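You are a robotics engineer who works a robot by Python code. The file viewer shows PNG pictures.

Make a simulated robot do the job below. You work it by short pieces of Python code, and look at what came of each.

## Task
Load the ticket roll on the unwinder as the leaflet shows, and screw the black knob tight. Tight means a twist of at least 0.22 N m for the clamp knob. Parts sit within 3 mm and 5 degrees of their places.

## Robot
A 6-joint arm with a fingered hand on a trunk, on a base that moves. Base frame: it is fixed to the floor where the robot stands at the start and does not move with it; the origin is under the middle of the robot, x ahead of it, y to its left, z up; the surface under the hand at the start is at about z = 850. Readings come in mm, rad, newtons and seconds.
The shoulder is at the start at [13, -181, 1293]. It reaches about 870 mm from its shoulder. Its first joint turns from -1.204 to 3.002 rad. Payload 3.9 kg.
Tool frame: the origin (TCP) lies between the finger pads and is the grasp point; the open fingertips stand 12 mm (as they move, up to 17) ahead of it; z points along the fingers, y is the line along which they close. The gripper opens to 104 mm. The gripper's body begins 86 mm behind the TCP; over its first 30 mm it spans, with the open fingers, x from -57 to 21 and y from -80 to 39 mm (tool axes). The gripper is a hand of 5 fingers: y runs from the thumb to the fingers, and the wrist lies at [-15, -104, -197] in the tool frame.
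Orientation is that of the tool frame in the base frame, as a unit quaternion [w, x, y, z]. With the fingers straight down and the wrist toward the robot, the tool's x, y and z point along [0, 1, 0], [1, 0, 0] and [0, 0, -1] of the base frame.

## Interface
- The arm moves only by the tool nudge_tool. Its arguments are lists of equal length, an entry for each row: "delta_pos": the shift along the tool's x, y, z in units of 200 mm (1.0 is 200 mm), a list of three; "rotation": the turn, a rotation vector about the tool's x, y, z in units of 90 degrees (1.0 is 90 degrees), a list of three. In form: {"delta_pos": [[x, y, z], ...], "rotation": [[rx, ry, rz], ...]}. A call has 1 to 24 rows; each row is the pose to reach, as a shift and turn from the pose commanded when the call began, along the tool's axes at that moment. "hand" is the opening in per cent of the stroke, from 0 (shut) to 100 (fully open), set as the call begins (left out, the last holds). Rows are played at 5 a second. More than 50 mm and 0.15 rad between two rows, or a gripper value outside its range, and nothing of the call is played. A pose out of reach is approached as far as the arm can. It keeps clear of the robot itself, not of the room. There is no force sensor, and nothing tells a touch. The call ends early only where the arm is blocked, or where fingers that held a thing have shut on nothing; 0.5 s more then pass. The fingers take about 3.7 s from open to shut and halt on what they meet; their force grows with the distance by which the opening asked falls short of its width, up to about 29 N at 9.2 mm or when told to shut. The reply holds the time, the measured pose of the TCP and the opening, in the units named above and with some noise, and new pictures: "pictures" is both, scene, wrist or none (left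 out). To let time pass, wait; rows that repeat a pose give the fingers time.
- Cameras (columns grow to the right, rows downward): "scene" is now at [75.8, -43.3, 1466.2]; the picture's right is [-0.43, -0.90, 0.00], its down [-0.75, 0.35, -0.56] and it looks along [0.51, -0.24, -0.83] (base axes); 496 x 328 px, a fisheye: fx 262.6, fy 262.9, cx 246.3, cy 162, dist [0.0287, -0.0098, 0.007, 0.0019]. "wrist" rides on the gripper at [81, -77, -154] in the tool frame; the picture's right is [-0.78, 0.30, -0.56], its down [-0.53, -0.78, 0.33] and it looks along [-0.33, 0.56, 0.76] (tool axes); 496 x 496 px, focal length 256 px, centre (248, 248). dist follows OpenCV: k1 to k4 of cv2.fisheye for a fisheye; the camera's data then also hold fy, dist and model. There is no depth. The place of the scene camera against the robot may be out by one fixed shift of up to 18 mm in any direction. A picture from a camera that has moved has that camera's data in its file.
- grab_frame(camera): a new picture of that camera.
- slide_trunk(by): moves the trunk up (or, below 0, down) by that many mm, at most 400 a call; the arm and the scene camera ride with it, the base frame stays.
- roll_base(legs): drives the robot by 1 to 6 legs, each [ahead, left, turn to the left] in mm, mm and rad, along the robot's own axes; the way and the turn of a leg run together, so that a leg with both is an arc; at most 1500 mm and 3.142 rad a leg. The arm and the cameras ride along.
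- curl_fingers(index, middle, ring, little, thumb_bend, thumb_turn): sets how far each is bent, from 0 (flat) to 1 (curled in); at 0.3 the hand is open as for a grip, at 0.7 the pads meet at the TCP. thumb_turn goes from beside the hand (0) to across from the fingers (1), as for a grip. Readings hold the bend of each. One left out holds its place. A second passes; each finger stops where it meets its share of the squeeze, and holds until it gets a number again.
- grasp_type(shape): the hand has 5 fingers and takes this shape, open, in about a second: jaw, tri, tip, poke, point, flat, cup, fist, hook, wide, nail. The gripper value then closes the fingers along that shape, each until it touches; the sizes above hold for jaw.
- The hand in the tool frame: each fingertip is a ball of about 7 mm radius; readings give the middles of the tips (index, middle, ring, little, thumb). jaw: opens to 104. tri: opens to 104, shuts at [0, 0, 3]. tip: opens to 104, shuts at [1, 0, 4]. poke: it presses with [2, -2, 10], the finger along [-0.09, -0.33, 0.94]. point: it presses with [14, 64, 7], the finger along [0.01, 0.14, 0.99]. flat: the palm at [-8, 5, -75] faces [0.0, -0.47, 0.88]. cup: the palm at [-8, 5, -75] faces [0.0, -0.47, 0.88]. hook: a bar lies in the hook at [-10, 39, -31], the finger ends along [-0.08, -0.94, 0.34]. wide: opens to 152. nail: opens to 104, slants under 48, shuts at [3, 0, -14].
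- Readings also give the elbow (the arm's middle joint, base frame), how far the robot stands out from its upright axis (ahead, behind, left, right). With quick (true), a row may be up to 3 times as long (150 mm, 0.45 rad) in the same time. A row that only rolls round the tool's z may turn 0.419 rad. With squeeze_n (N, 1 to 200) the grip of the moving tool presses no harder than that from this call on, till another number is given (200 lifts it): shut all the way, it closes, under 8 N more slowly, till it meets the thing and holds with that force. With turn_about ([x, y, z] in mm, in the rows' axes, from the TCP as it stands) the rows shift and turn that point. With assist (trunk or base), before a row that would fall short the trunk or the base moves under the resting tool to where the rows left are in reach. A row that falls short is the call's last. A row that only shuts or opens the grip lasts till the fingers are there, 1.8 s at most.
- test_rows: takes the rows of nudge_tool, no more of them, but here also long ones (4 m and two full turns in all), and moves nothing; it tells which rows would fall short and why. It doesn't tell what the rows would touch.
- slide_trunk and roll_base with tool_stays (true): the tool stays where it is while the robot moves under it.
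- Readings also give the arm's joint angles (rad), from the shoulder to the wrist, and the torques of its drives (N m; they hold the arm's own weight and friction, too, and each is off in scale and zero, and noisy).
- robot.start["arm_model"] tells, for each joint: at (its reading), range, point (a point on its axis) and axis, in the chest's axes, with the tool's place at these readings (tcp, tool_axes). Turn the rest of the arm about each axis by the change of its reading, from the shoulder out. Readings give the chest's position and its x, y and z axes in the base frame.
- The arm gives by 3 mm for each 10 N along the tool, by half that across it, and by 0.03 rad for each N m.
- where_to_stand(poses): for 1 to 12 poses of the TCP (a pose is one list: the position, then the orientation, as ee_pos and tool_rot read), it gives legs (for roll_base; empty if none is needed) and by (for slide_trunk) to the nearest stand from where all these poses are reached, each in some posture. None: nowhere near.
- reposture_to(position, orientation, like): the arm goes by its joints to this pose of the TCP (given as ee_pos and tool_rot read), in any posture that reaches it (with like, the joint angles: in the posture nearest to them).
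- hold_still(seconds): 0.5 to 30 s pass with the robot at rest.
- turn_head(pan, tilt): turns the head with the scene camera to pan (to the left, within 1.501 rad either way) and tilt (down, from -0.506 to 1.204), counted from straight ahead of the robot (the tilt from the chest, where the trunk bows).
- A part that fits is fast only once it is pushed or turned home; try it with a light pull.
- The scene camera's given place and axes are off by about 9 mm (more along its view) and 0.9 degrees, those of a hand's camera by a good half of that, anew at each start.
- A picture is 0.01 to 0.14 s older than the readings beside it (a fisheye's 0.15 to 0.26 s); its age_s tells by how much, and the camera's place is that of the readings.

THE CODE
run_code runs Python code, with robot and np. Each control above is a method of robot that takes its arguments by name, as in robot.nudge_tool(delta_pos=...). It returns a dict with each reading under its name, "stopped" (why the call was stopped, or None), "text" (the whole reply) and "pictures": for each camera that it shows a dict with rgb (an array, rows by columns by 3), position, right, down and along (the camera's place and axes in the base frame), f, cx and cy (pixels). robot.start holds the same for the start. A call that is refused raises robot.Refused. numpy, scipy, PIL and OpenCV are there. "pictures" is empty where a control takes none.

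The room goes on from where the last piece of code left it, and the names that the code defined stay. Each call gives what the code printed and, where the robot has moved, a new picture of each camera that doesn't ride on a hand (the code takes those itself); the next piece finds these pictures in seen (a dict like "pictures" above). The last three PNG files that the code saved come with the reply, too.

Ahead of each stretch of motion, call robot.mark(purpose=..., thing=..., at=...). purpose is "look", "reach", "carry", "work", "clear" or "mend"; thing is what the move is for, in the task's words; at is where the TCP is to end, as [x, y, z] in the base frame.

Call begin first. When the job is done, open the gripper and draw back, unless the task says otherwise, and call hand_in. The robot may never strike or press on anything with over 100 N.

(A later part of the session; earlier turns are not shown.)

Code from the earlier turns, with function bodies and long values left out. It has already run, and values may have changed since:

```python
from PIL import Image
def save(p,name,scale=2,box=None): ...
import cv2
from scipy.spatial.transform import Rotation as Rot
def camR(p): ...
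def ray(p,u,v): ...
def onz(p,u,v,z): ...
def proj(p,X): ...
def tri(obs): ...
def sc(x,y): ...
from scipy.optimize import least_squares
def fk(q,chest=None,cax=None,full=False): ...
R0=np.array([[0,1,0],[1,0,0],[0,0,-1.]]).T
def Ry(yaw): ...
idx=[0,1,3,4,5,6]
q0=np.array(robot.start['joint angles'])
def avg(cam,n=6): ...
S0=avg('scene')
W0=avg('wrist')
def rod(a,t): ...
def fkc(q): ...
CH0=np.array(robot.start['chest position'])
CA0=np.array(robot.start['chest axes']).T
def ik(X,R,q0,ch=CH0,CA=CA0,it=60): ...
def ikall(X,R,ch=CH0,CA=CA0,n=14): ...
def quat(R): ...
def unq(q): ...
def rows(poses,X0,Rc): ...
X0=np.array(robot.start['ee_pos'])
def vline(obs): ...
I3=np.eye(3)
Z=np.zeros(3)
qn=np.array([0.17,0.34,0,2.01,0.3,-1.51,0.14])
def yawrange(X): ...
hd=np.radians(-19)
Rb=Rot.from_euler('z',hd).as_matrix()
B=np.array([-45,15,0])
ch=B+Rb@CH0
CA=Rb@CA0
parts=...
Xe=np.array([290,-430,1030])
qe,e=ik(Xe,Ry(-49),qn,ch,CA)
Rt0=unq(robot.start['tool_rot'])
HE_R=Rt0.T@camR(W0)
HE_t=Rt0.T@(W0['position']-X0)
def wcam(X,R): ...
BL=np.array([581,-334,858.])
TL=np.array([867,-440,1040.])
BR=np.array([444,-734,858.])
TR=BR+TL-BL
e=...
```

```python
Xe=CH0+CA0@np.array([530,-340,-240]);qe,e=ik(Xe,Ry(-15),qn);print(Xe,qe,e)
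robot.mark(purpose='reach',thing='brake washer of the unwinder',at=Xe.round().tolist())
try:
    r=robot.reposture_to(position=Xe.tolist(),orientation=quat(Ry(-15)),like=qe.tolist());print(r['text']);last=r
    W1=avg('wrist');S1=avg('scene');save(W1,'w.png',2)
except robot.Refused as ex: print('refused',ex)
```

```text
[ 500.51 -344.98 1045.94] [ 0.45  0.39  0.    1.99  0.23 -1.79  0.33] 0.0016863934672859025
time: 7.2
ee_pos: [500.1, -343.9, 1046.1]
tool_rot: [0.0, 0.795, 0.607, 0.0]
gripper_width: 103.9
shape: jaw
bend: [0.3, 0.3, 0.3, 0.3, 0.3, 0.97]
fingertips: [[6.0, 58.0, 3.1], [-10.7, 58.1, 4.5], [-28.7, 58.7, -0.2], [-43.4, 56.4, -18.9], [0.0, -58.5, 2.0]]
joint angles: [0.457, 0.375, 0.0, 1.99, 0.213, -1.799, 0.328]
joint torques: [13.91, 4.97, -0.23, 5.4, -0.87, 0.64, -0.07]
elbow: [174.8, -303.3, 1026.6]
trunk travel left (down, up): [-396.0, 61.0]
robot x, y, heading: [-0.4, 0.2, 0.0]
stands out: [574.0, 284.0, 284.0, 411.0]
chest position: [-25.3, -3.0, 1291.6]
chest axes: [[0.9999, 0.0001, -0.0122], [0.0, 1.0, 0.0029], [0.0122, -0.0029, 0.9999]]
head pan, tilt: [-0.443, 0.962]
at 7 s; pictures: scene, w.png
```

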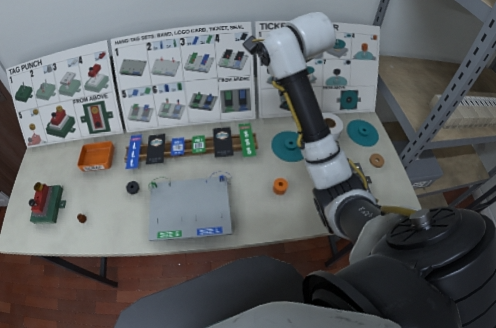

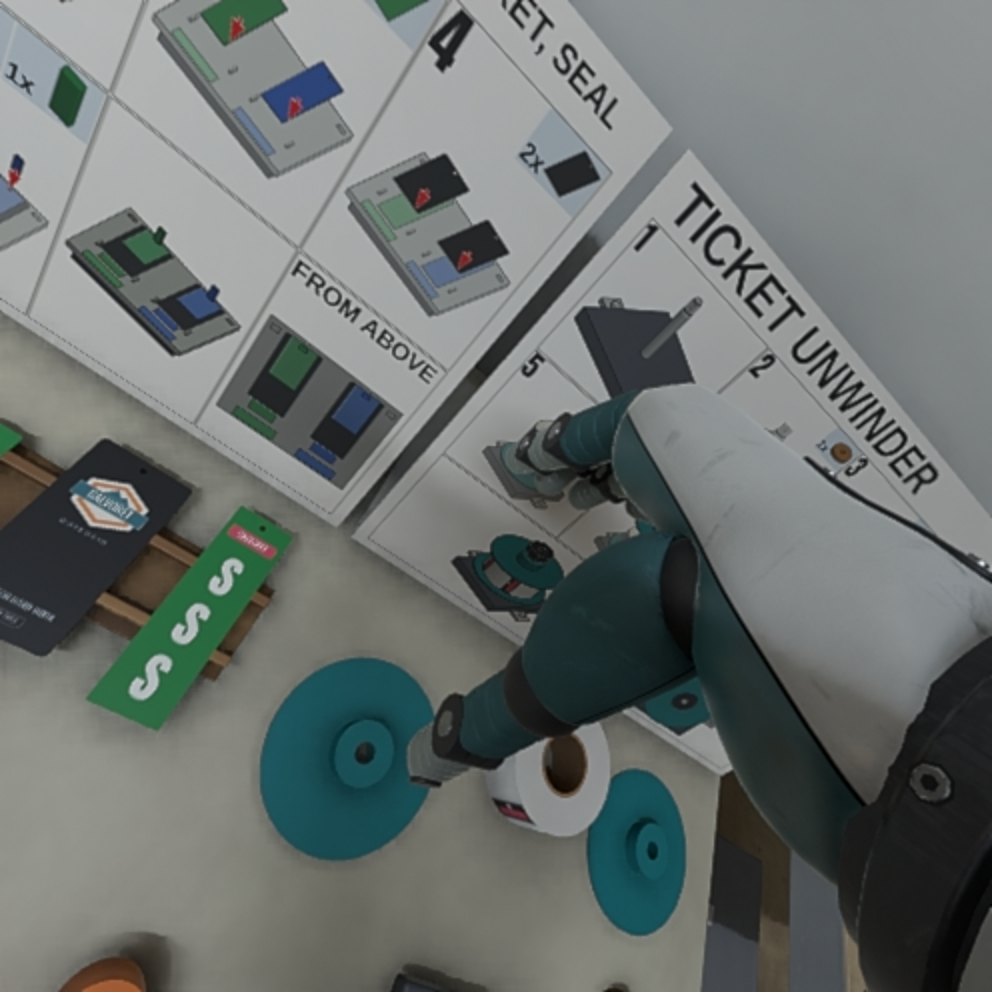

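```python
robot.mark(purpose='reach',thing='washer of the unwinder',at=[316,-474,1046])
r=robot.roll_base(legs=[[-47,8,-0.332]]);print(r['text']);last=r
W2=avg('wrist');S2=avg('scene');save(W2,'w.png',2);save(S2,'s.png',3)
def rect(p,O,U,V,w,h,res=2):
    a,b=np.meshgrid(np.arange(int(w*res))/res,np.arange(int(h*res))/res)
    P=np.array(O)+a[...,None]*np.array(U)+b[...,None]*np.array(V)
    uv=proj(p,P.reshape(-1,3)).reshape(a.shape+(2,)).astype('float32')
    return cv2.remap(np.asarray(p['rgb']),uv[...,0],uv[...,1],cv2.INTER_CUBIC)
U=(BR-BL)/np.linalg.norm(BR-BL);V=(BL-TL);V-=U*(V@U);V/=np.linalg.norm(V)
Image.fromarray(rect(W2,BL-V*370-U*20,U,V,470,390,3)).save('l.png')
```

```text
time: 9.1
ee_pos: [318.8, -472.1, 1047.4]
tool_rot: [0.0, 0.883, 0.47, 0.0]
gripper_width: 103.9
shape: jaw
bend: [0.3, 0.3, 0.3, 0.3, 0.3, 0.97]
fingertips: [[6.0, 58.0, 3.1], [-10.7, 58.1, 4.5], [-28.7, 58.7, -0.2], [-43.4, 56.4, -18.9], [0.0, -58.5, 2.0]]
joint angles: [0.457, 0.379, 0.0, 1.991, 0.215, -1.799, 0.33]
joint torques: [13.54, 5.46, -0.15, 5.32, -0.78, 0.83, -0.03]
elbow: [21.8, -327.7, 1026.9]
trunk travel left (down, up): [-395.0, 62.0]
robot x, y, heading: [-42.6, 14.0, -0.329]
stands out: [573.0, 315.0, 287.0, 411.0]
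chest position: [-70.2, 20.8, 1292.1]
chest axes: [[0.9468, -0.3216, -0.0117], [0.3217, 0.9468, 0.0028], [0.0102, -0.0064, 0.9999]]
head pan, tilt: [-0.443, 0.962]
at 9 s; pictures: scene, w.png, s.png, l.png
```

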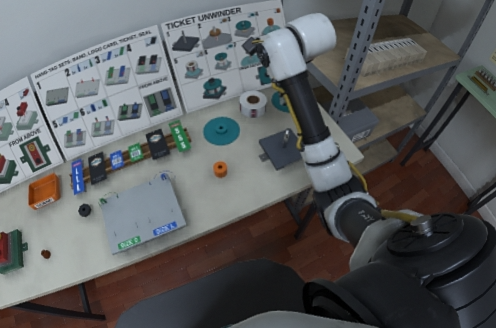

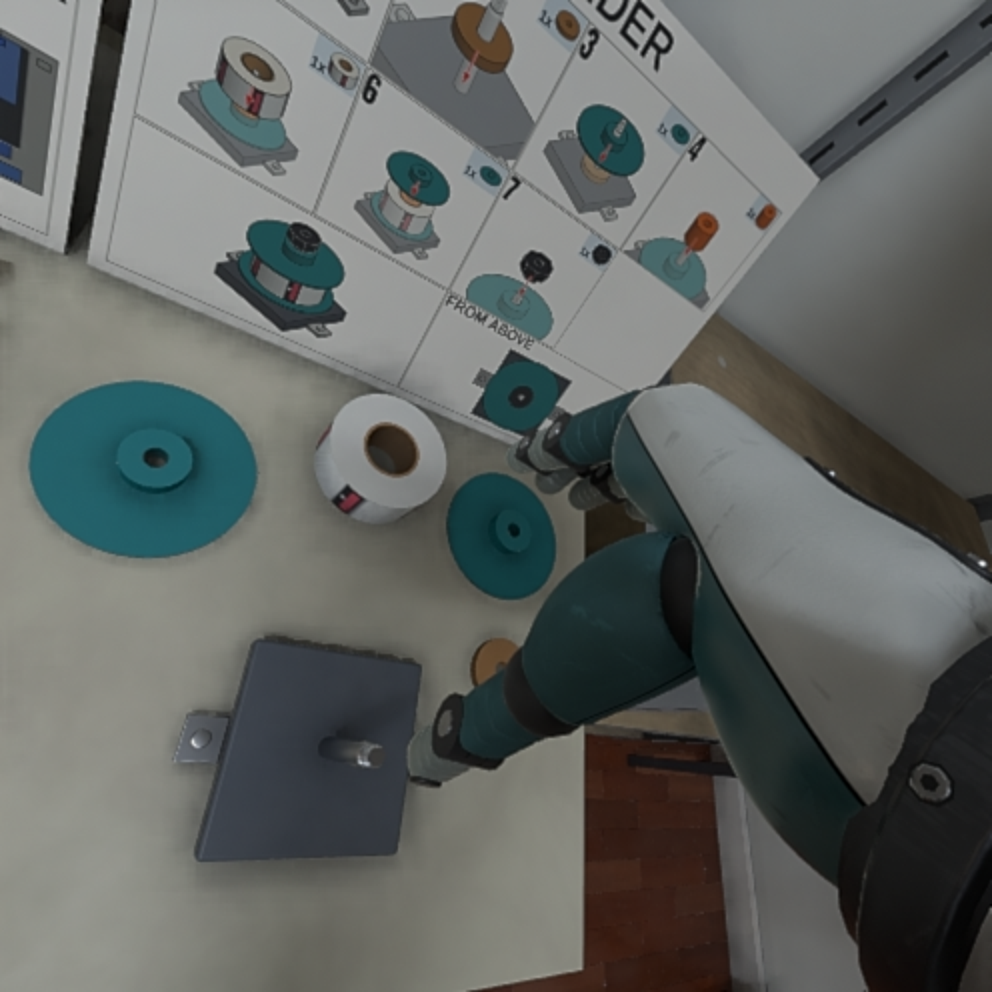

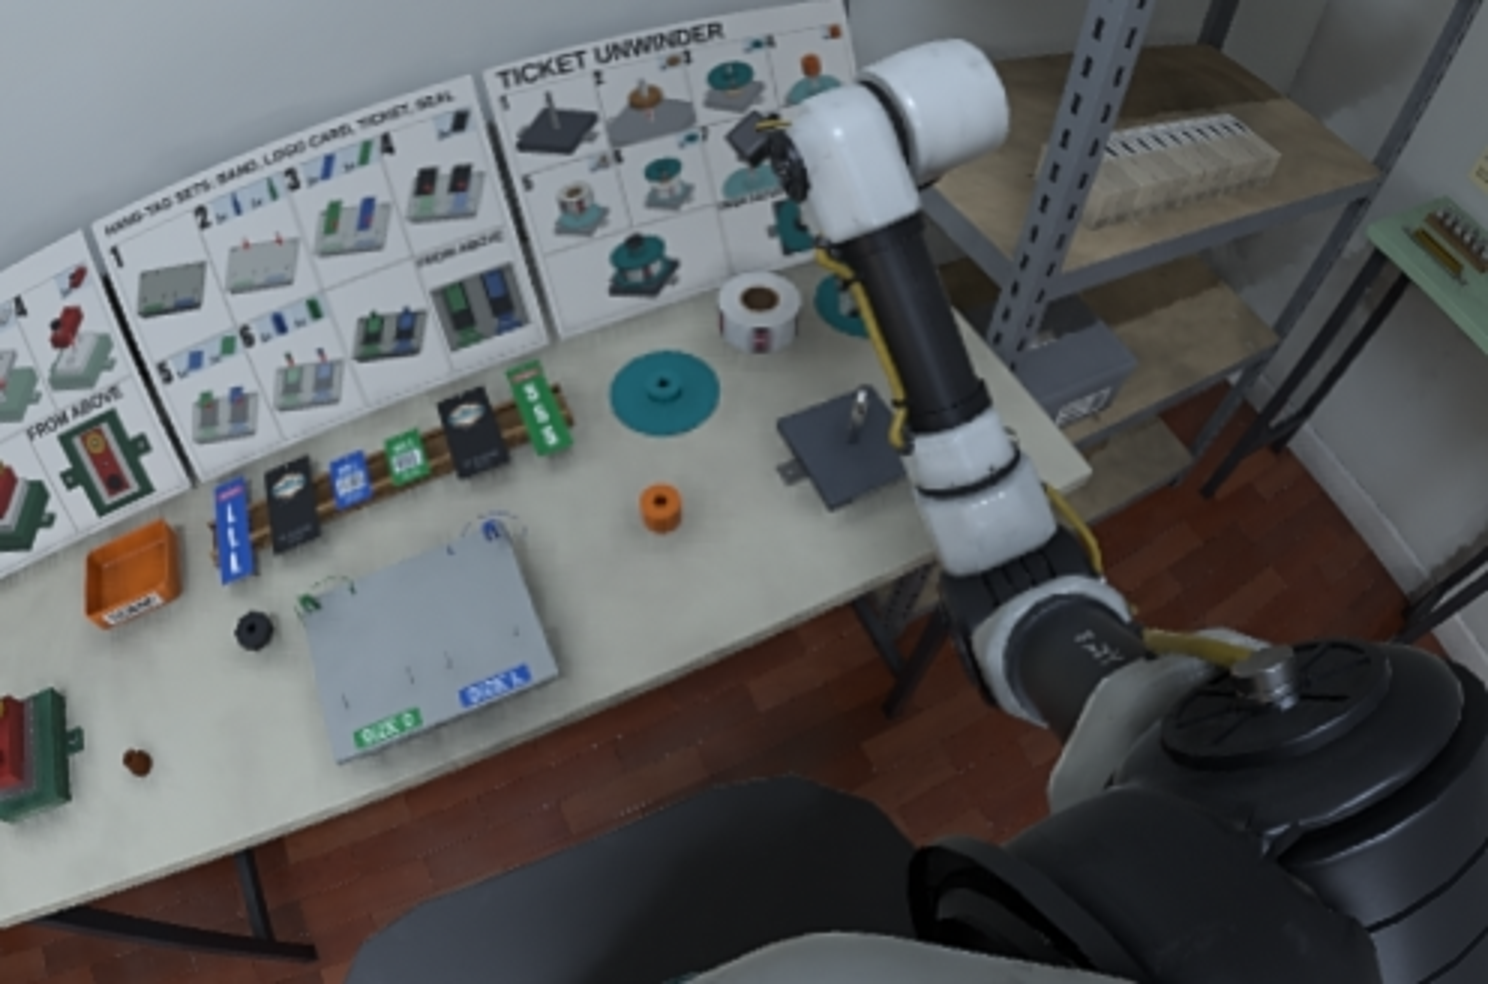

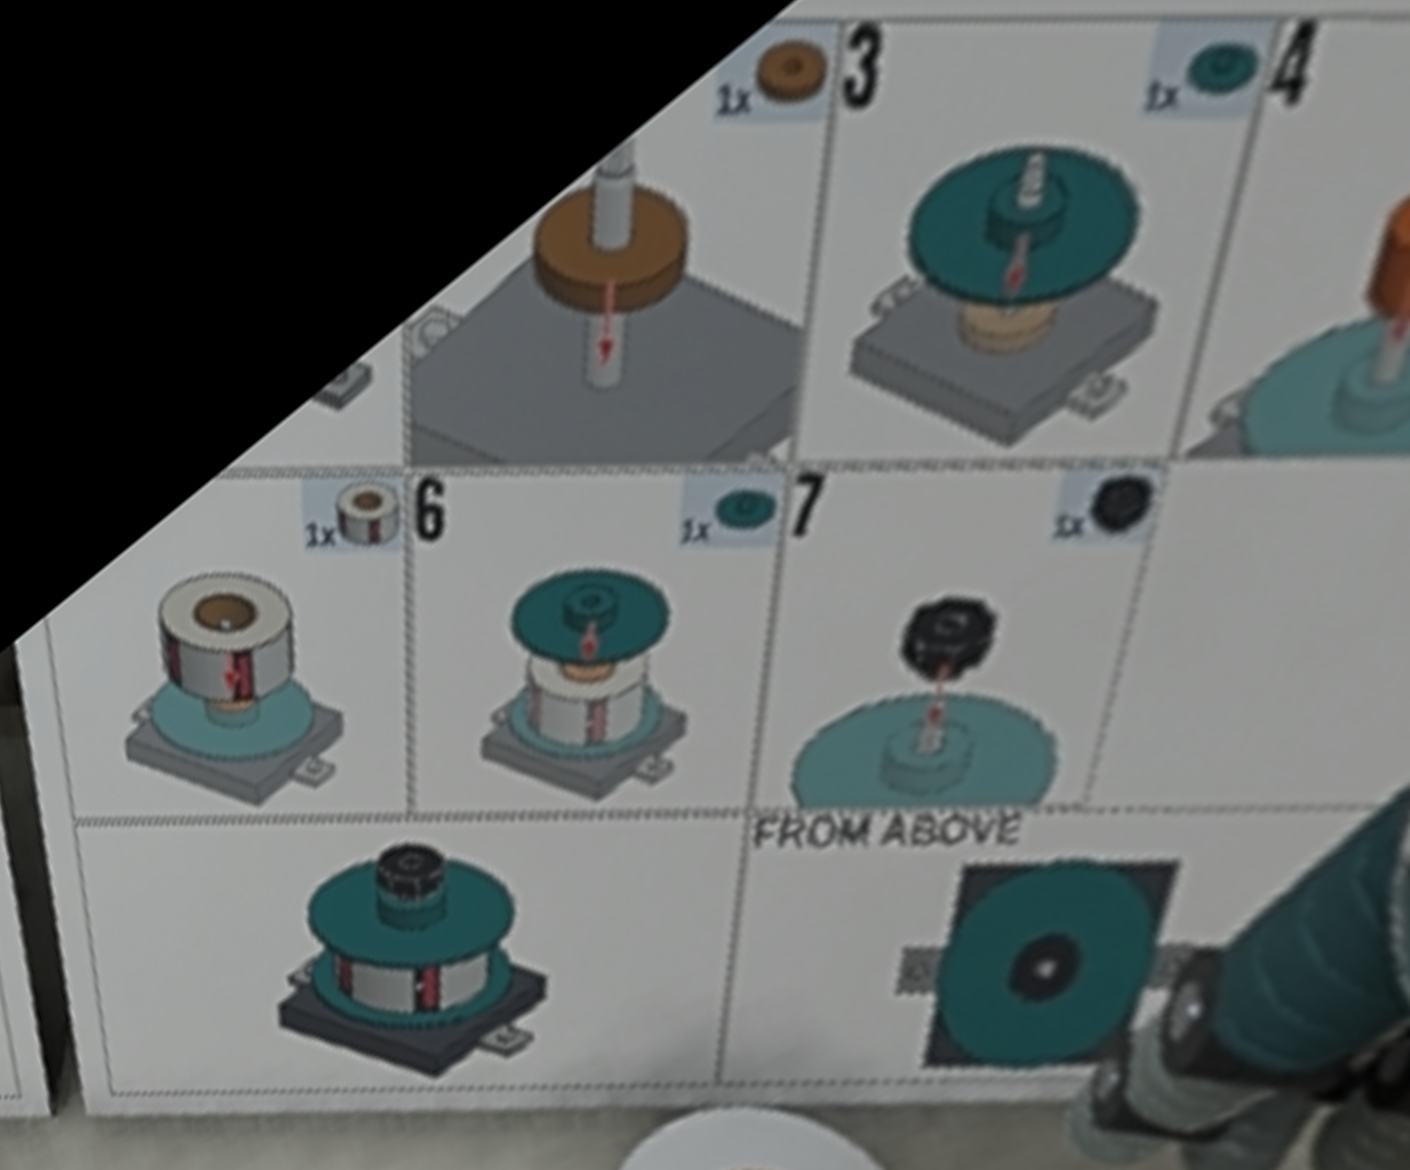

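```python
save(W2,'a.png',5,(0,180,290,360));save(W2,'b.png',8,(80,305,240,440));save(W1,'c.png',5,(120,320,360,480))
print({k:v for k,v in W2.items() if k!='rgb'})
for W,rr in((W0,robot.start),(W2,last)):
    R=unq(rr['tool_rot']);print(R.T@(W['position']-rr['ee_pos']),(R.T@camR(W)).round(4).tolist())
```

```text
{'position': array([ 300.8, -362.4, 1199.1]), 'right': array([-0.19, -0.81,  0.56]), 'down': array([-0.94, -0.01, -0.33]), 'along': array([ 0.27, -0.59, -0.76]), 'f': 256.2, 'cx': 248.0, 'cy': 248.0, 'age_s': 0.021}
[  81.81  -78.21 -151.67] [[-0.7761, -0.5353, -0.3333], [0.2951, -0.7755, 0.5581], [-0.5572, 0.3347, 0.7599]]
[  80.95  -76.19 -151.7 ] [[-0.7751, -0.5356, -0.3351], [0.2964, -0.7767, 0.5558], [-0.558, 0.3315, 0.7608]]
at 9 s; pictures: a.png, b.png, c.png
```

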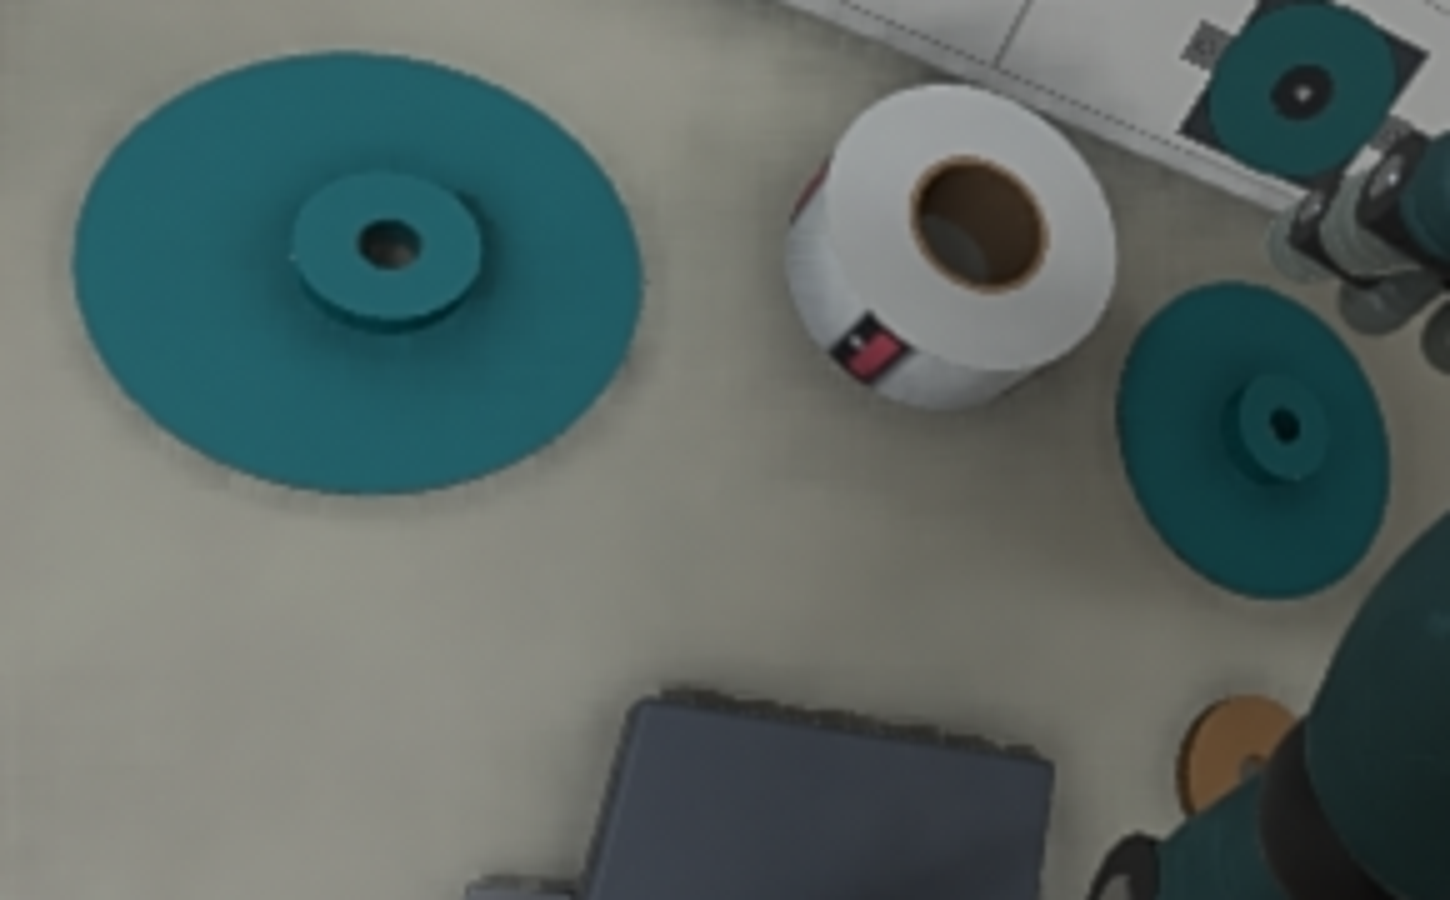

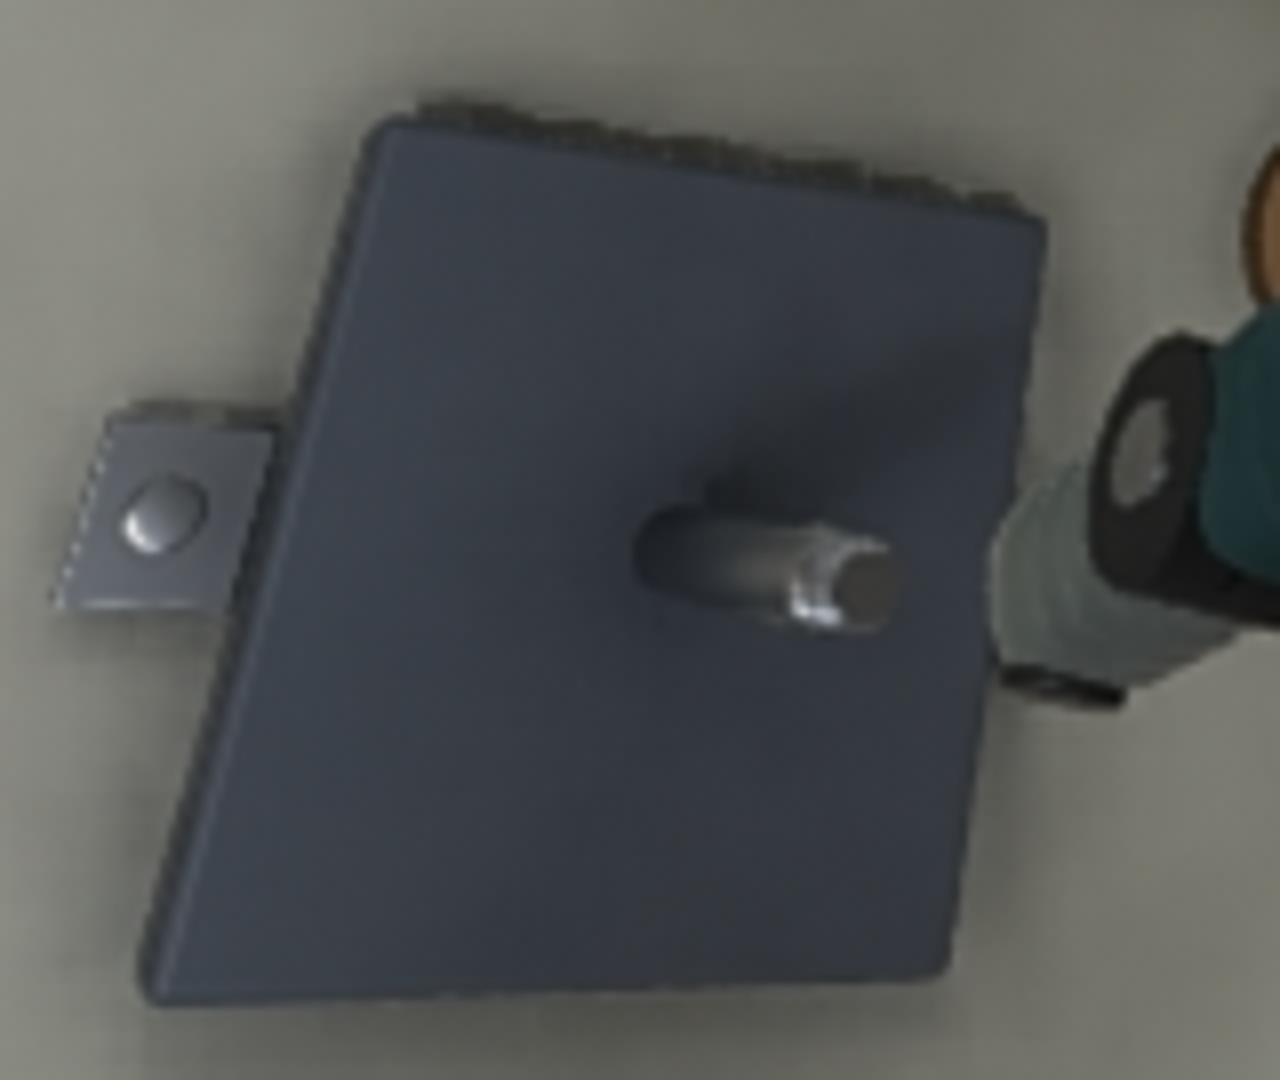

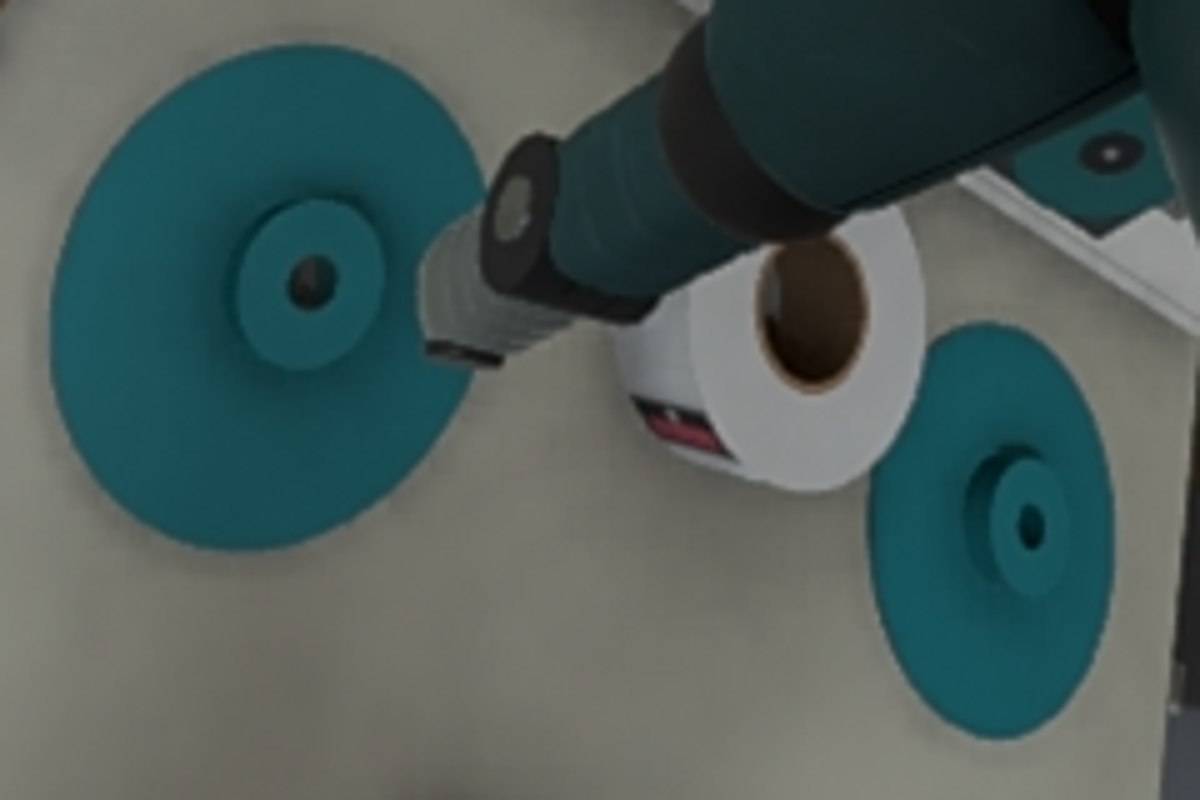

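```python
def cr(x,y,s,x0,y0): return (x0+(x+.5)/s-.5,y0+(y+.5)/s-.5)
a0=lambda x,y:(0,*cr(x,y,5,110,250));f0=lambda x,y:(0,*cr(x,y,2,0,0))
c1=lambda x,y:(1,*cr(x,y,5,120,320));f1=lambda x,y:(1,*cr(x,y,2,0,0))
a2=lambda x,y:(2,*cr(x,y,5,0,180));b2=lambda x,y:(2,*cr(x,y,8,80,305));f2=lambda x,y:(2,*cr(x,y,2,0,0))
VW=[W0,W1,W2]
PO={'hL':[a0(496,318),c1(312,281),a2(389,244)],'hR':[a0(909,673),c1(1031,526),a2(1285,425)],'rollh':[c1(812,309),a2(979,224)],
'pintop':[a0(592,937),b2(867,590)],'pinbase':[a0(500,888),b2(680,553)],'screw':[a0(349,759),b2(164,514)],
'pc1':[a0(279,939),b2(153,1004)],'pc2':[a0(501,1146),b2(948,977)],'pc3':[a0(671,832),b2(1047,220)],'wash':[a0(784,928),a2(1257,773)],
'lfBL':[a0(536,21),f1(353,537),f2(87,264)],'lfc':[c1(1111,153),a2(1303,93)]}
for k,o in PO.items(): print(k,*[np.round(x,2) for x in tri([(VW[i],u,v) for i,u,v in o])])
```

```text
hL [ 444.35 -375.3   860.62] [2.59 1.93 2.14]
hR [ 391.31 -629.08  862.31] [2.92 1.84 3.95]
rollh [ 447.3  -516.73  885.56] [2.17 2.17]
pintop [ 259.47 -470.07  913.11] [2.62 2.62]
pinbase [ 262.   -466.56  847.84] [1.99 1.99]
screw [ 283.1  -400.26  825.09] [1.34 1.34]
pc1 [ 226.59 -394.65  843.87] [3.22 3.22]
pc2 [ 192.75 -499.76  848.42] [3.12 3.12]
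pc3 [ 299.45 -546.25  828.1 ] [1.95 1.95]
wash [ 282.38 -631.44  809.  ] [2.63 2.63]
lfBL [ 580.32 -340.34  851.98] [3.52 2.7  1.51]
lfc [ 503.59 -645.01  892.71] [2.59 2.59]
at 9 s; pictures: none, as the robot has not moved
```

```python
from scipy.ndimage import map_coordinates,gaussian_filter1d
HM=np.ones((496,496),'uint8')
cv2.fillPoly(HM,[np.array([(248,225),(280,200),(320,188),(350,184),(400,218),(420,226),(496,272),(496,496),(412,496),(415,440),(360,390),(346,345),(285,372),(250,392),(208,398),(198,372),(220,342),(248,328),(265,295),(300,268),(280,258),(262,250)])],0)
def gray(p): return cv2.cvtColor(np.asarray(p['rgb']),cv2.COLOR_RGB2GRAY)
def pmatch(pa,pb,O,U,V,w,h,res=1.0,ma=None,mb=None,n=60):
    def rr(p,m):
        q=dict(p);q['rgb']=gray(p);g=rect(q,O,U,V,w,h,res);q['rgb']=(HM if m is None else m)*255;k=rect(q,O,U,V,w,h,res)>250
        g=g.astype('float32');kk=k.astype('float32');mu=cv2.GaussianBlur(g*kk,(0,0),14)/(cv2.GaussianBlur(kk,(0,0),14)+1e-4)
        return np.where(k,np.clip(g/(mu+1)*140,0,255),140).astype('uint8'),cv2.erode(k.astype('uint8'),np.ones((25,25)))
    ga,ka=rr(pa,ma);gb,kb=rr(pb,mb)
    p=cv2.goodFeaturesToTrack(cv2.GaussianBlur(ga,(0,0),1.2),n,.03,14,mask=ka&kb,blockSize=7)
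    if p is None or len(p)<6: return np.zeros((0,2)),np.zeros((0,2))
    q,st,er=cv2.calcOpticalFlowPyrLK(ga,gb,p,None,winSize=(21,21),maxLevel=3)
    H,inl=cv2.findHomography(p,q,cv2.RANSAC,.6)
    if H is None: return np.zeros((0,2)),np.zeros((0,2))
    ok=(inl.ravel()>0)&(st.ravel()>0);p=p[ok,0]/res;q=q[ok,0]/res
    return proj(pa,O+p[:,:1]*U+p[:,1:]*V),proj(pb,O+q[:,:1]*U+q[:,1:]*V)
print(tri([(W0,327.3,167.3),(W1,344.5,74.3)]),tri([(W2,409,88),(S0,1138/3,80/3)]))
```

```text
(array([ 728.17, -391.63, 1113.59]), [np.float64(1.2490381976099572), np.float64(1.249038197610002)]) (array([ 581.09, -766.73, 1123.6 ]), [np.float64(3.0442503609498046), np.float64(3.0442503609497735)])
at 9 s; pictures: none, as the robot has not moved
```

```python
BL=np.array([580,-340,852.]);TL=np.array([728,-392,1114.]);LU=np.array([-.326,-.945,0]);LV=BL-TL;LV-=LU*(LV@LU);LV/=np.linalg.norm(LV);LN=np.cross(LU,LV)
def rays(p,uv):
    uv=np.atleast_2d(uv);return np.c_[(uv[:,0]-p['cx'])/p['f'],(uv[:,1]-p['cy'])/p['f'],np.ones(len(uv))]@camR(p).T
def bp(p,uv,z):
    d=rays(p,uv);return p['position']+d*((z-p['position'][2])/d[:,2])[:,None]
def edges(p,P,rng_=3,sig=.7,mask=HM,minG=2.0,wt=None):
    # subpixel edges across the projected polyline P
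    uv=proj(p,P) if P.shape[1]==3 else P;t=np.gradient(uv,axis=0);t/=np.linalg.norm(t,axis=1)[:,None];n=np.c_[t[:,1],-t[:,0]]
    s=np.arange(-rng_-2,rng_+2.01,.1);Q=uv[:,None]+s[None,:,None]*n[:,None];im=np.asarray(p['rgb']).astype(float)
    I=np.stack([map_coordinates(im[...,c],[Q[...,1],Q[...,0]],order=3,mode='nearest') for c in range(3)],-1)
    if wt is not None: I=(I@np.array(wt))[...,None]
    G=np.linalg.norm(gaussian_filter1d(I,sig*10*.6,axis=1,order=1),axis=2)*10;G[:,:20]=0;G[:,-20:]=0
    k=G.argmax(1);E=uv+s[k][:,None]*n;ok=(k>21)&(k<len(s)-22)&(G.max(1)>minG)&(E.min(1)>2)&(E.max(1)<493)
    if mask is not None: ok&=mask[np.clip(E[:,1].round().astype(int),0,495),np.clip(E[:,0].round().astype(int),0,495)]>0
    return E[ok]
def circ(c,r,a0=0,a1=360,n=60,R=None):
    a=np.radians(np.linspace(a0,a1,n));P=np.c_[r*np.cos(a),r*np.sin(a),0*a]
    return np.array(c)+(P if R is None else P@R.T)
PAR={'he':np.zeros(6),'g0':np.zeros(3),'leaf':np.zeros(3)};GRP={0:'g0',1:'g0'}
def cam(i,P=None,p=None):
    P=PAR if P is None else P
    if p is None: p=VW[i]
    R=camR(p);u,_,vt=np.linalg.svd(R);R=u@vt;t=p['position']+R@P['he'][:3];R=R@cv2.Rodrigues(P['he'][3:]/1000)[0]
    v=P.get('v%s'%i)
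    if v is not None: t=t+v[:3];R=cv2.Rodrigues(v[3:]/1000)[0]@R
    if i in GRP:
        g=P[GRP[i]];Rz=cv2.Rodrigues(np.array([0,0,g[2]/1000]))[0];t=Rz@t+[g[0],g[1],0];R=Rz@R
    return dict(rgb=p['rgb'],position=t,right=R[:,0],down=R[:,1],along=R[:,2],f=p['f'],cx=247.5,cy=247.5)
for i in range(3): PAR['v%d'%i]=np.zeros(6)
for k,o in PO.items(): PAR['p_'+k]=tri([(VW[i],u,v) for i,u,v in o])[0]
PM=[];CE=[];CIR={};EXTRA=[];VS=np.array([.6,.6,.6,2,2,2]);PSIG={'wash':1.5,'pintop':.6,'pinbase':.8}
def resid(P,verbose=False):
    C={i:cam(i,P) for i in range(len(VW))};out=[P['he']/[4,4,5,8,8,8],P['leaf']/[20,.1,.1]]
    for g in set(GRP.values()): out.append(P[g]/[1.5,1.5,3])
    for i in range(len(VW)): out.append(P['v%d'%i]/VS)
    for k,o in PO.items():
        e=np.concatenate([proj(C[i],P['p_'+k])[0]-[u,v] for i,u,v in o]);out.append(e/PSIG.get(k,.4))
        if verbose: print(k,P['p_'+k],e)
    n=LN+P['leaf'][1]*LU+P['leaf'][2]*LV;o=BL+LN*P['leaf'][0]
    for i,j,a,b in PM:
        d=rays(C[i],a);X=C[i]['position']+d*(((o-C[i]['position'])@n)/(d@n))[:,None];e=(proj(C[j],X)-b).ravel();out.append(e/.4)
        if verbose: print('leaf',i,j,len(a),np.sqrt((e**2).mean()).round(2))
    for i,k,E in CE:
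        c,r=CIR[k](P);X=bp(C[i],E,c[2]);d=X-c;Y=c+d*(r/np.linalg.norm(d,axis=1))[:,None];T=np.c_[-d[:,1],d[:,0],0*d[:,0]]*1e-3
        y=proj(C[i],Y);t=proj(C[i],Y+T)-y;t/=np.linalg.norm(t,axis=1)[:,None];e=(E-y)[:,0]*t[:,1]-(E-y)[:,1]*t[:,0];out.append(e/.4)
        if verbose: print('circ',i,k,len(e),e.mean().round(2),e.std().round(2))
    for f in EXTRA: out.append(np.ravel(f(P,C)))
    return np.concatenate(out)
def BA(keys=None,verbose=True):
    global COV
    keys=list(PAR) if keys is None else keys;sz=np.cumsum([0]+[len(PAR[k]) for k in keys])
    def un(x):
        P=dict(PAR);P.update({k:x[sz[i]:sz[i+1]] for i,k in enumerate(keys)});return P
    s=least_squares(lambda x:resid(un(x)),np.concatenate([PAR[k] for k in keys]).astype(float),loss='soft_l1',f_scale=2,x_scale='jac',max_nfev=25)
    PAR.update(un(s.x));sd=np.sqrt(np.diag(np.linalg.pinv(s.jac.T@s.jac)))
    if verbose>1: resid(PAR,True)
    if verbose:
        for i,k in enumerate(keys): print(k,PAR[k],'+-',sd[sz[i]:sz[i+1]])
BA(verbose=0)
for i,j in((0,1),(0,2),(1,2)):
    a,b=pmatch(cam(i),cam(j),TL-LU*430,LU,LV,860,300);print(len(a))
    if len(a): PM.append((i,j,a,b))
BA(verbose=2)
```

```text
59
12
13
hL [ 435.58 -375.82  864.39] [-0.09 -0.18  0.02  0.06  0.05  0.01]
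hR [ 383.13 -629.75  864.64] [ 0.01 -0.04  0.01 -0.   -0.    0.04]
rollh [ 439.65 -515.03  888.48] [ 0.03 -0.01 -0.03  0.02]
pintop [ 253.88 -462.72  931.2 ] [ 0.06  0.26 -0.13 -0.15]
pinbase [ 255.61 -459.06  869.99] [-0.02 -0.18  0.08  0.12]
screw [ 275.48 -396.77  845.39] [ 0.04 -0.47  0.12  0.28]
pc1 [ 220.85 -392.1   861.53] [ 0.09  0.86 -0.27 -0.38]
pc2 [ 188.34 -493.31  865.88] [ 0.08  0.14 -0.11 -0.08]
pc3 [ 290.68 -527.34  863.88] [ 0.    0.02 -0.01 -0.01]
wash [ 274.81 -601.68  852.05] [-0.01 -0.02  0.01  0.01]
lfBL [ 569.17 -341.37  855.16] [ 0.11  0.43 -0.59  0.03  0.27 -0.32]
lfc [ 495.62 -643.14  894.25] [-0.01  0.    0.01 -0.01]
leaf 0 1 59 0.13
leaf 0 2 12 0.18
leaf 1 2 13 0.14
he [ -0.66   1.92  -1.68 -11.25  -1.08  -6.01] +- [3.55 3.19 4.45 4.61 3.85 5.29]
g0 [-0.01 -0.71  1.19] +- [1.22 1.32 1.99]
leaf [-10.12  -0.01  -0.02] +- [4.56 0.01 0.01]
v0 [-0.04 -0.09  0.09  0.22  1.58  0.71] +- [0.59 0.58 0.57 1.59 1.88 1.51]
v1 [ 0.04 -0.02  0.36 -1.42 -0.    0.18] +- [0.57 0.57 0.57 1.38 1.7  1.51]
v2 [ 0.01  0.11 -0.47  0.34 -0.87 -0.93] +- [0.58 0.59 0.6  1.72 1.85 1.84]
p_hL [ 435.58 -375.82  864.39] +- [3.53 3.79 5.  ]
p_hR [ 383.13 -629.75  864.64] +- [3.75 3.94 5.28]
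p_rollh [ 439.65 -515.03  888.48] +- [3.64 3.83 5.08]
p_pintop [ 253.88 -462.72  931.2 ] +- [3.08 3.88 6.69]
p_pinbase [ 255.61 -459.06  869.99] +- [3.23 4.19 8.36]
p_screw [ 275.48 -396.77  845.39] +- [3.17 3.42 5.8 ]
p_pc1 [ 220.85 -392.1   861.53] +- [3.05 3.31 5.55]
p_pc2 [ 188.34 -493.31  865.88] +- [3.12 3.7  6.06]
p_pc3 [ 290.68 -527.34  863.88] +- [3.28 4.83 7.85]
p_wash [ 274.81 -601.68  852.05] +- [ 4.01 23.96 32.5 ]
p_lfBL [ 569.17 -341.37  855.16] +- [4.   4.32 5.12]
p_lfc [ 495.62 -643.14  894.25] +- [4.16 4.33 5.29]
at 9 s; pictures: none, as the robot has not moved
```

```python
C0,C1,C2=cam(0),cam(1),cam(2)
def top(c,ctr,z,half=60,res=4): return rect(c,[ctr[0]+half,ctr[1]+half,z],[0,-1,0],[-1,0,0],2*half,2*half,res)
co=bp(C0,[a0(138,488)[1:]],870)[0];wa=bp(C0,[a0(784,928)[1:]],857)[0];print(co,wa)
ims=[top(C2,PAR['p_hL'],864.5),top(C2,PAR['p_hR'],864.5),top(C2,PAR['p_rollh'],888.5),top(C0,co,870),top(C0,wa,857),top(C2,PAR['p_pintop'],931)]
Image.fromarray(np.vstack([np.hstack(ims[:3]),np.hstack(ims[3:])])).save('a.png')
```

```text
[ 324.52 -278.67  870.  ] [ 274.79 -597.66  857.  ]
at 9 s; pictures: a.png
```

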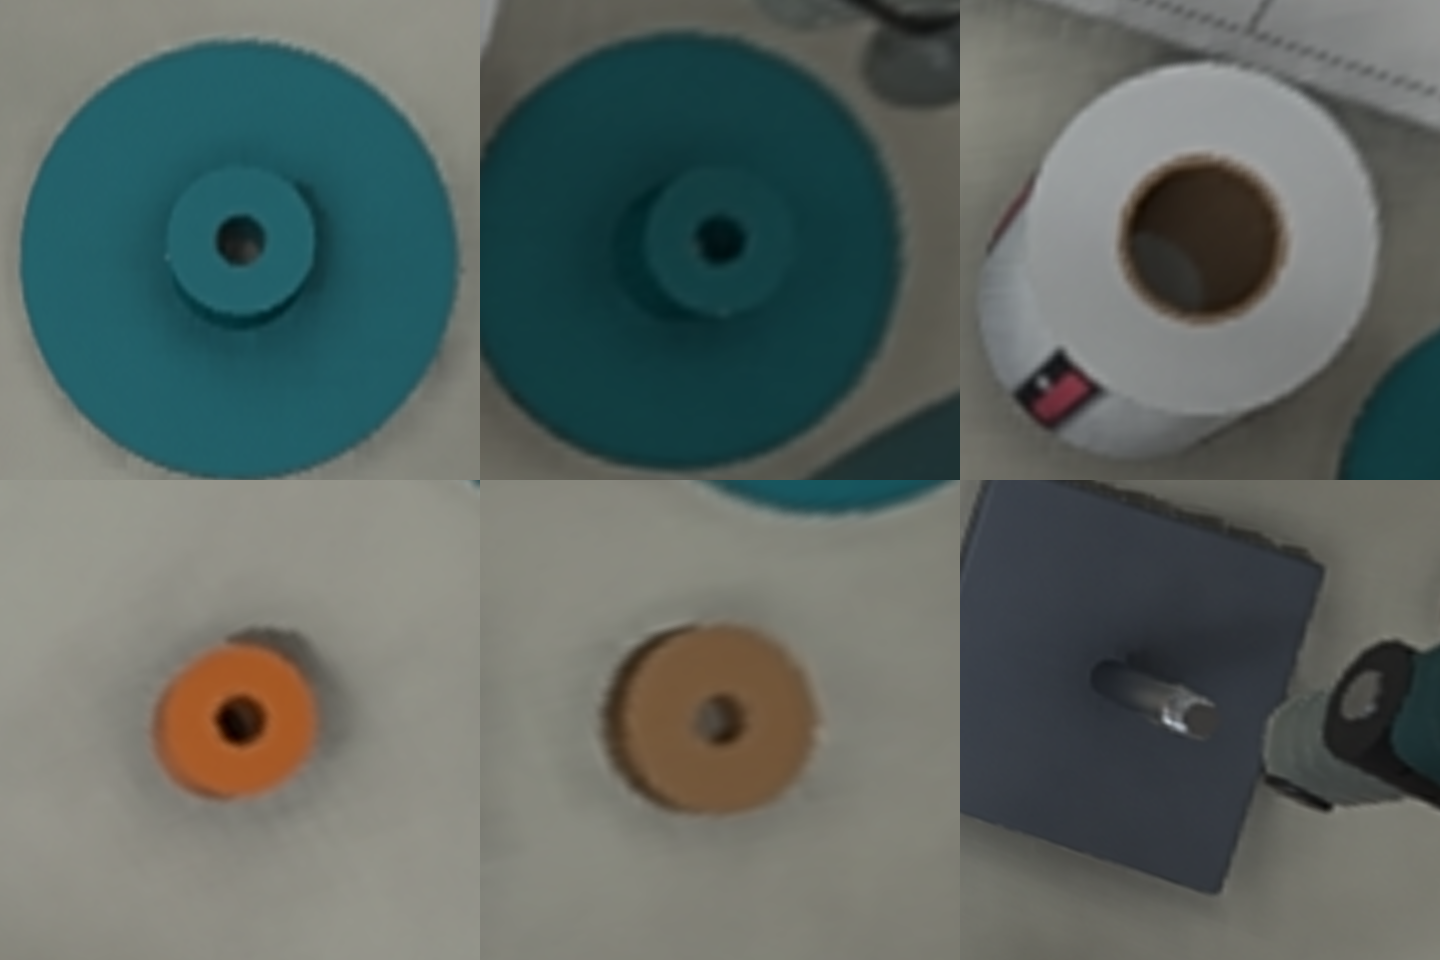

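```python
PAR.update(zt=np.array([850.]),dL=PAR['p_hL'][:2].copy(),dR=PAR['p_hR'][:2].copy(),ro=PAR['p_rollh'][:2].copy(),co=co[:2].copy(),wa=wa[:2].copy(),
  Dd=np.array([54.5,3,18.5,14.5,6.2]),Dr=np.array([44,38.5,21]),Dc=np.array([19,22.]),Dw=np.array([24,7.]))
def mk(k,D,ir,ih,Dh=None): return lambda P:(np.r_[P[k],P['zt'][0]+(0 if ih is None else P[Dh or D][ih])],P[D][ir])
for k in('dL','dR'):
    CIR[k+'_b']=mk(k,'Dd',0,None);CIR[k+'_t']=mk(k,'Dd',0,1);CIR[k+'_hub']=mk(k,'Dd',2,3);CIR[k+'_h']=mk(k,'Dd',4,3)
for k,D in(('ro','Dr'),('co','Dc'),('wa','Dw')):
    CIR[k+'_b']=mk(k,D,0,None);CIR[k+'_t']=mk(k,D,0,1);CIR[k+'_h']=mk(k,'Dd',4,1,D)
CIR['ro_h']=mk('ro','Dr',2,1)
def addc(i,k,part='all',half=80,n=40,rg=2,**kw):
    global CE
    c,r=CIR[k](PAR);C=cam(i);d=C['position']-c;a=np.degrees(np.arctan2(d[1],d[0]))
    if part=='near':
        if np.hypot(*d[:2])<r*1.5: return
        half=min(half,np.degrees(np.arccos(r/np.hypot(*d[:2])))-5)
    a0_,a1_={'all':(0,351),'near':(a-half,a+half),'far':(a+180-half,a+180+half)}[part] if isinstance(part,str) else part
    E=edges(C,circ(c,r,a0_,a1_,n if part=='all' else n//2),rg,**kw)
    CE[:]=[x for x in CE if x[:2]!=(i,k)]
    if len(E)>3: CE.append((i,k,E))
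def addpart(i,k,**kw):
    if k in('dL','dR'):
        addc(i,k+'_b','near',**kw);addc(i,k+'_t','far',**kw);addc(i,k+'_hub','all',**{**kw,'rg':1.3});addc(i,k+'_h','all',n=16,**{**kw,'rg':1.3})
    else:
        addc(i,k+'_b','near',**kw);addc(i,k+'_t','all' if k=='ro' else 'far',**kw);addc(i,k+'_h','all',n=16,**{**kw,'rg':1.3})
def show(i,name,scale=3,box=(0,0,496,496),extra=[],C=None,pts=None,gain=1.3):
    C=cam(i) if C is None else C
    im=np.array(Image.fromarray(np.clip(C['rgb']*gain,0,255).astype('uint8')).crop(box).resize((int((box[2]-box[0])*scale),int((box[3]-box[1])*scale)),Image.BICUBIC))
    f=lambda uv:(((uv-box[:2]+.5)*scale-.5)*16).round().astype(np.int32)
    for P in extra: cv2.polylines(im,[f(proj(C,P))],False,(255,255,0),1,cv2.LINE_AA,4)
    for E in ([E for j,k,E in CE if j==i]+(pts or [])):
        for e in f(np.array(E)): cv2.circle(im,tuple(int(x) for x in e),24,(255,0,0),-1,cv2.LINE_AA,4)
    Image.fromarray(im).save(name)
EXTRA.append(lambda P,C:[(P['zt'][0]-850)/2,(P['Dd'][1]-3)/1.5])
for it in range(2):
    for k in('dL','dR','co','wa'): addpart(0,k)
    for k in('dL','dR','ro'): addpart(1,k);addpart(2,k)
    addpart(2,'wa')
    BA(verbose=2*it)
show(2,'a.png',4,(0,180,300,440));show(0,'b.png',4,(100,270,320,490))
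```

```text
hL [ 434.41 -377.17  864.16] [-0.09 -0.08 -0.02  0.05  0.06 -0.04]
hR [ 381.73 -630.71  864.14] [ 0.05 -0.06 -0.01  0.01 -0.    0.05]
rollh [ 438.41 -516.41  887.89] [ 0.02 -0.01 -0.02  0.02]
pintop [ 252.78 -464.55  930.33] [ 0.1   0.49 -0.22 -0.27]
pinbase [ 254.37 -460.59  869.2 ] [-0.   -0.03  0.01  0.02]
screw [ 274.24 -398.05  844.97] [ 0.03 -0.28  0.07  0.18]
pc1 [ 219.5  -393.45  861.25] [ 0.1   1.2  -0.3  -0.45]
pc2 [ 187.01 -494.77  865.35] [ 0.16  0.29 -0.22 -0.16]
pc3 [ 289.45 -529.25  862.35] [-0.    0.08 -0.03 -0.06]
wash [ 273.42 -603.96  850.04] [-0.   -0.01  0.    0.  ]
lfBL [ 567.79 -342.71  854.97] [ 0.08  0.45 -0.63  0.04  0.3  -0.36]
lfc [ 494.21 -644.26  893.31] [-0.02  0.01  0.01 -0.01]
leaf 0 1 59 0.13
leaf 0 2 12 0.18
leaf 1 2 13 0.13
circ 0 dL_b 20 0.03 0.1
circ 0 dL_t 20 0.1 0.1
circ 0 dL_hub 40 0.03 0.14
circ 0 dL_h 16 0.12 0.1
circ 0 dR_b 10 0.04 0.15
circ 0 dR_t 16 0.04 0.09
circ 0 dR_hub 40 -0.01 0.13
circ 0 dR_h 16 0.11 0.13
circ 0 co_b 20 0.01 0.11
circ 0 co_t 19 -0.06 0.39
circ 0 co_h 16 0.05 0.09
circ 0 wa_b 20 -0.01 0.11
circ 0 wa_t 20 0.01 0.13
circ 0 wa_h 16 -0.02 0.11
circ 1 dL_b 20 -0.04 0.12
circ 1 dL_t 13 -0.06 0.1
circ 1 dL_hub 40 -0.04 0.11
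circ 1 dL_h 16 -0.09 0.12
circ 2 dL_b 20 -0.0 0.15
circ 2 dL_t 20 -0.04 0.13
circ 2 dL_hub 40 0.0 0.18
circ 2 dL_h 16 -0.11 0.08
circ 1 dR_b 16 0.04 0.25
circ 1 dR_t 20 0.02 0.11
circ 1 dR_hub 40 0.01 0.13
circ 1 dR_h 16 0.03 0.1
circ 2 dR_b 20 -0.01 0.15
circ 2 dR_t 11 -0.02 0.11
circ 2 dR_hub 40 0.02 0.15
circ 2 dR_h 16 0.05 0.16
circ 1 ro_b 5 0.33 0.63
circ 1 ro_t 22 -0.14 0.41
circ 1 ro_h 8 0.2 0.48
circ 2 ro_b 18 0.23 0.45
circ 2 ro_t 39 -0.07 0.31
circ 2 ro_h 15 -0.04 0.26
circ 2 wa_b 9 -0.0 0.11
he [  1.58   2.18  -0.46 -14.19  -4.49  -5.97] +- [2.61 2.84 2.67 3.51 2.34 4.39]
g0 [ 0.09 -0.36  0.46] +- [1.19 1.25 1.8 ]
leaf [-10.79  -0.01  -0.01] +- [3.18 0.01 0.  ]
v0 [ 0.15 -0.11  0.22  0.58  1.05 -0.05] +- [0.58 0.58 0.56 1.38 1.5  1.35]
v1 [-0.13  0.05  0.21 -1.3   0.36  0.39] +- [0.55 0.56 0.48 1.29 1.4  1.34]
v2 [-0.01  0.05 -0.44  0.29 -0.51 -0.35] +- [0.58 0.59 0.49 1.46 1.44 1.69]
p_hL [ 434.41 -377.17  864.16] +- [3.07 3.52 2.18]
p_hR [ 381.73 -630.71  864.14] +- [3.19 3.64 2.43]
p_rollh [ 438.41 -516.41  887.89] +- [3.13 3.59 2.29]
p_pintop [ 252.78 -464.55  930.33] +- [2.74 3.42 4.71]
p_pinbase [ 254.37 -460.59  869.2 ] +- [2.86 3.75 6.81]
p_screw [ 274.24 -398.05  844.97] +- [2.76 3.   3.35]
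p_pc1 [ 219.5  -393.45  861.25] +- [2.7  2.86 2.95]
p_pc2 [ 187.01 -494.77  865.35] +- [2.75 3.07 3.6 ]
p_pc3 [ 289.45 -529.25  862.35] +- [2.83 4.29 5.95]
p_wash [ 273.42 -603.96  850.04] +- [ 3.68 23.68 32.11]
p_lfBL [ 567.79 -342.71  854.97] +- [3.49 4.09 2.36]
p_lfc [ 494.21 -644.26  893.31] +- [3.54 4.11 2.48]
zt [849.85] +- [1.85]
dL [ 434.19 -377.19] +- [3.05 3.5 ]
dR [ 381.71 -630.1 ] +- [3.17 3.32]
ro [ 438.81 -517.07] +- [3.12 3.47]
co [ 323.48 -278.91] +- [2.97 3.21]
wa [ 273.58 -598.36] +- [2.88 3.05]
Dd [56.63  2.51 18.48 14.69  6.08] +- [0.23 0.41 0.09 0.29 0.06]
Dr [44.03 37.51 20.83] +- [0.23 0.39 0.18]
Dc [18.31 25.98] +- [0.27 2.47]
Dw [23.97  6.97] +- [0.25 0.7 ]
at 9 s; pictures: a.png, b.png
```

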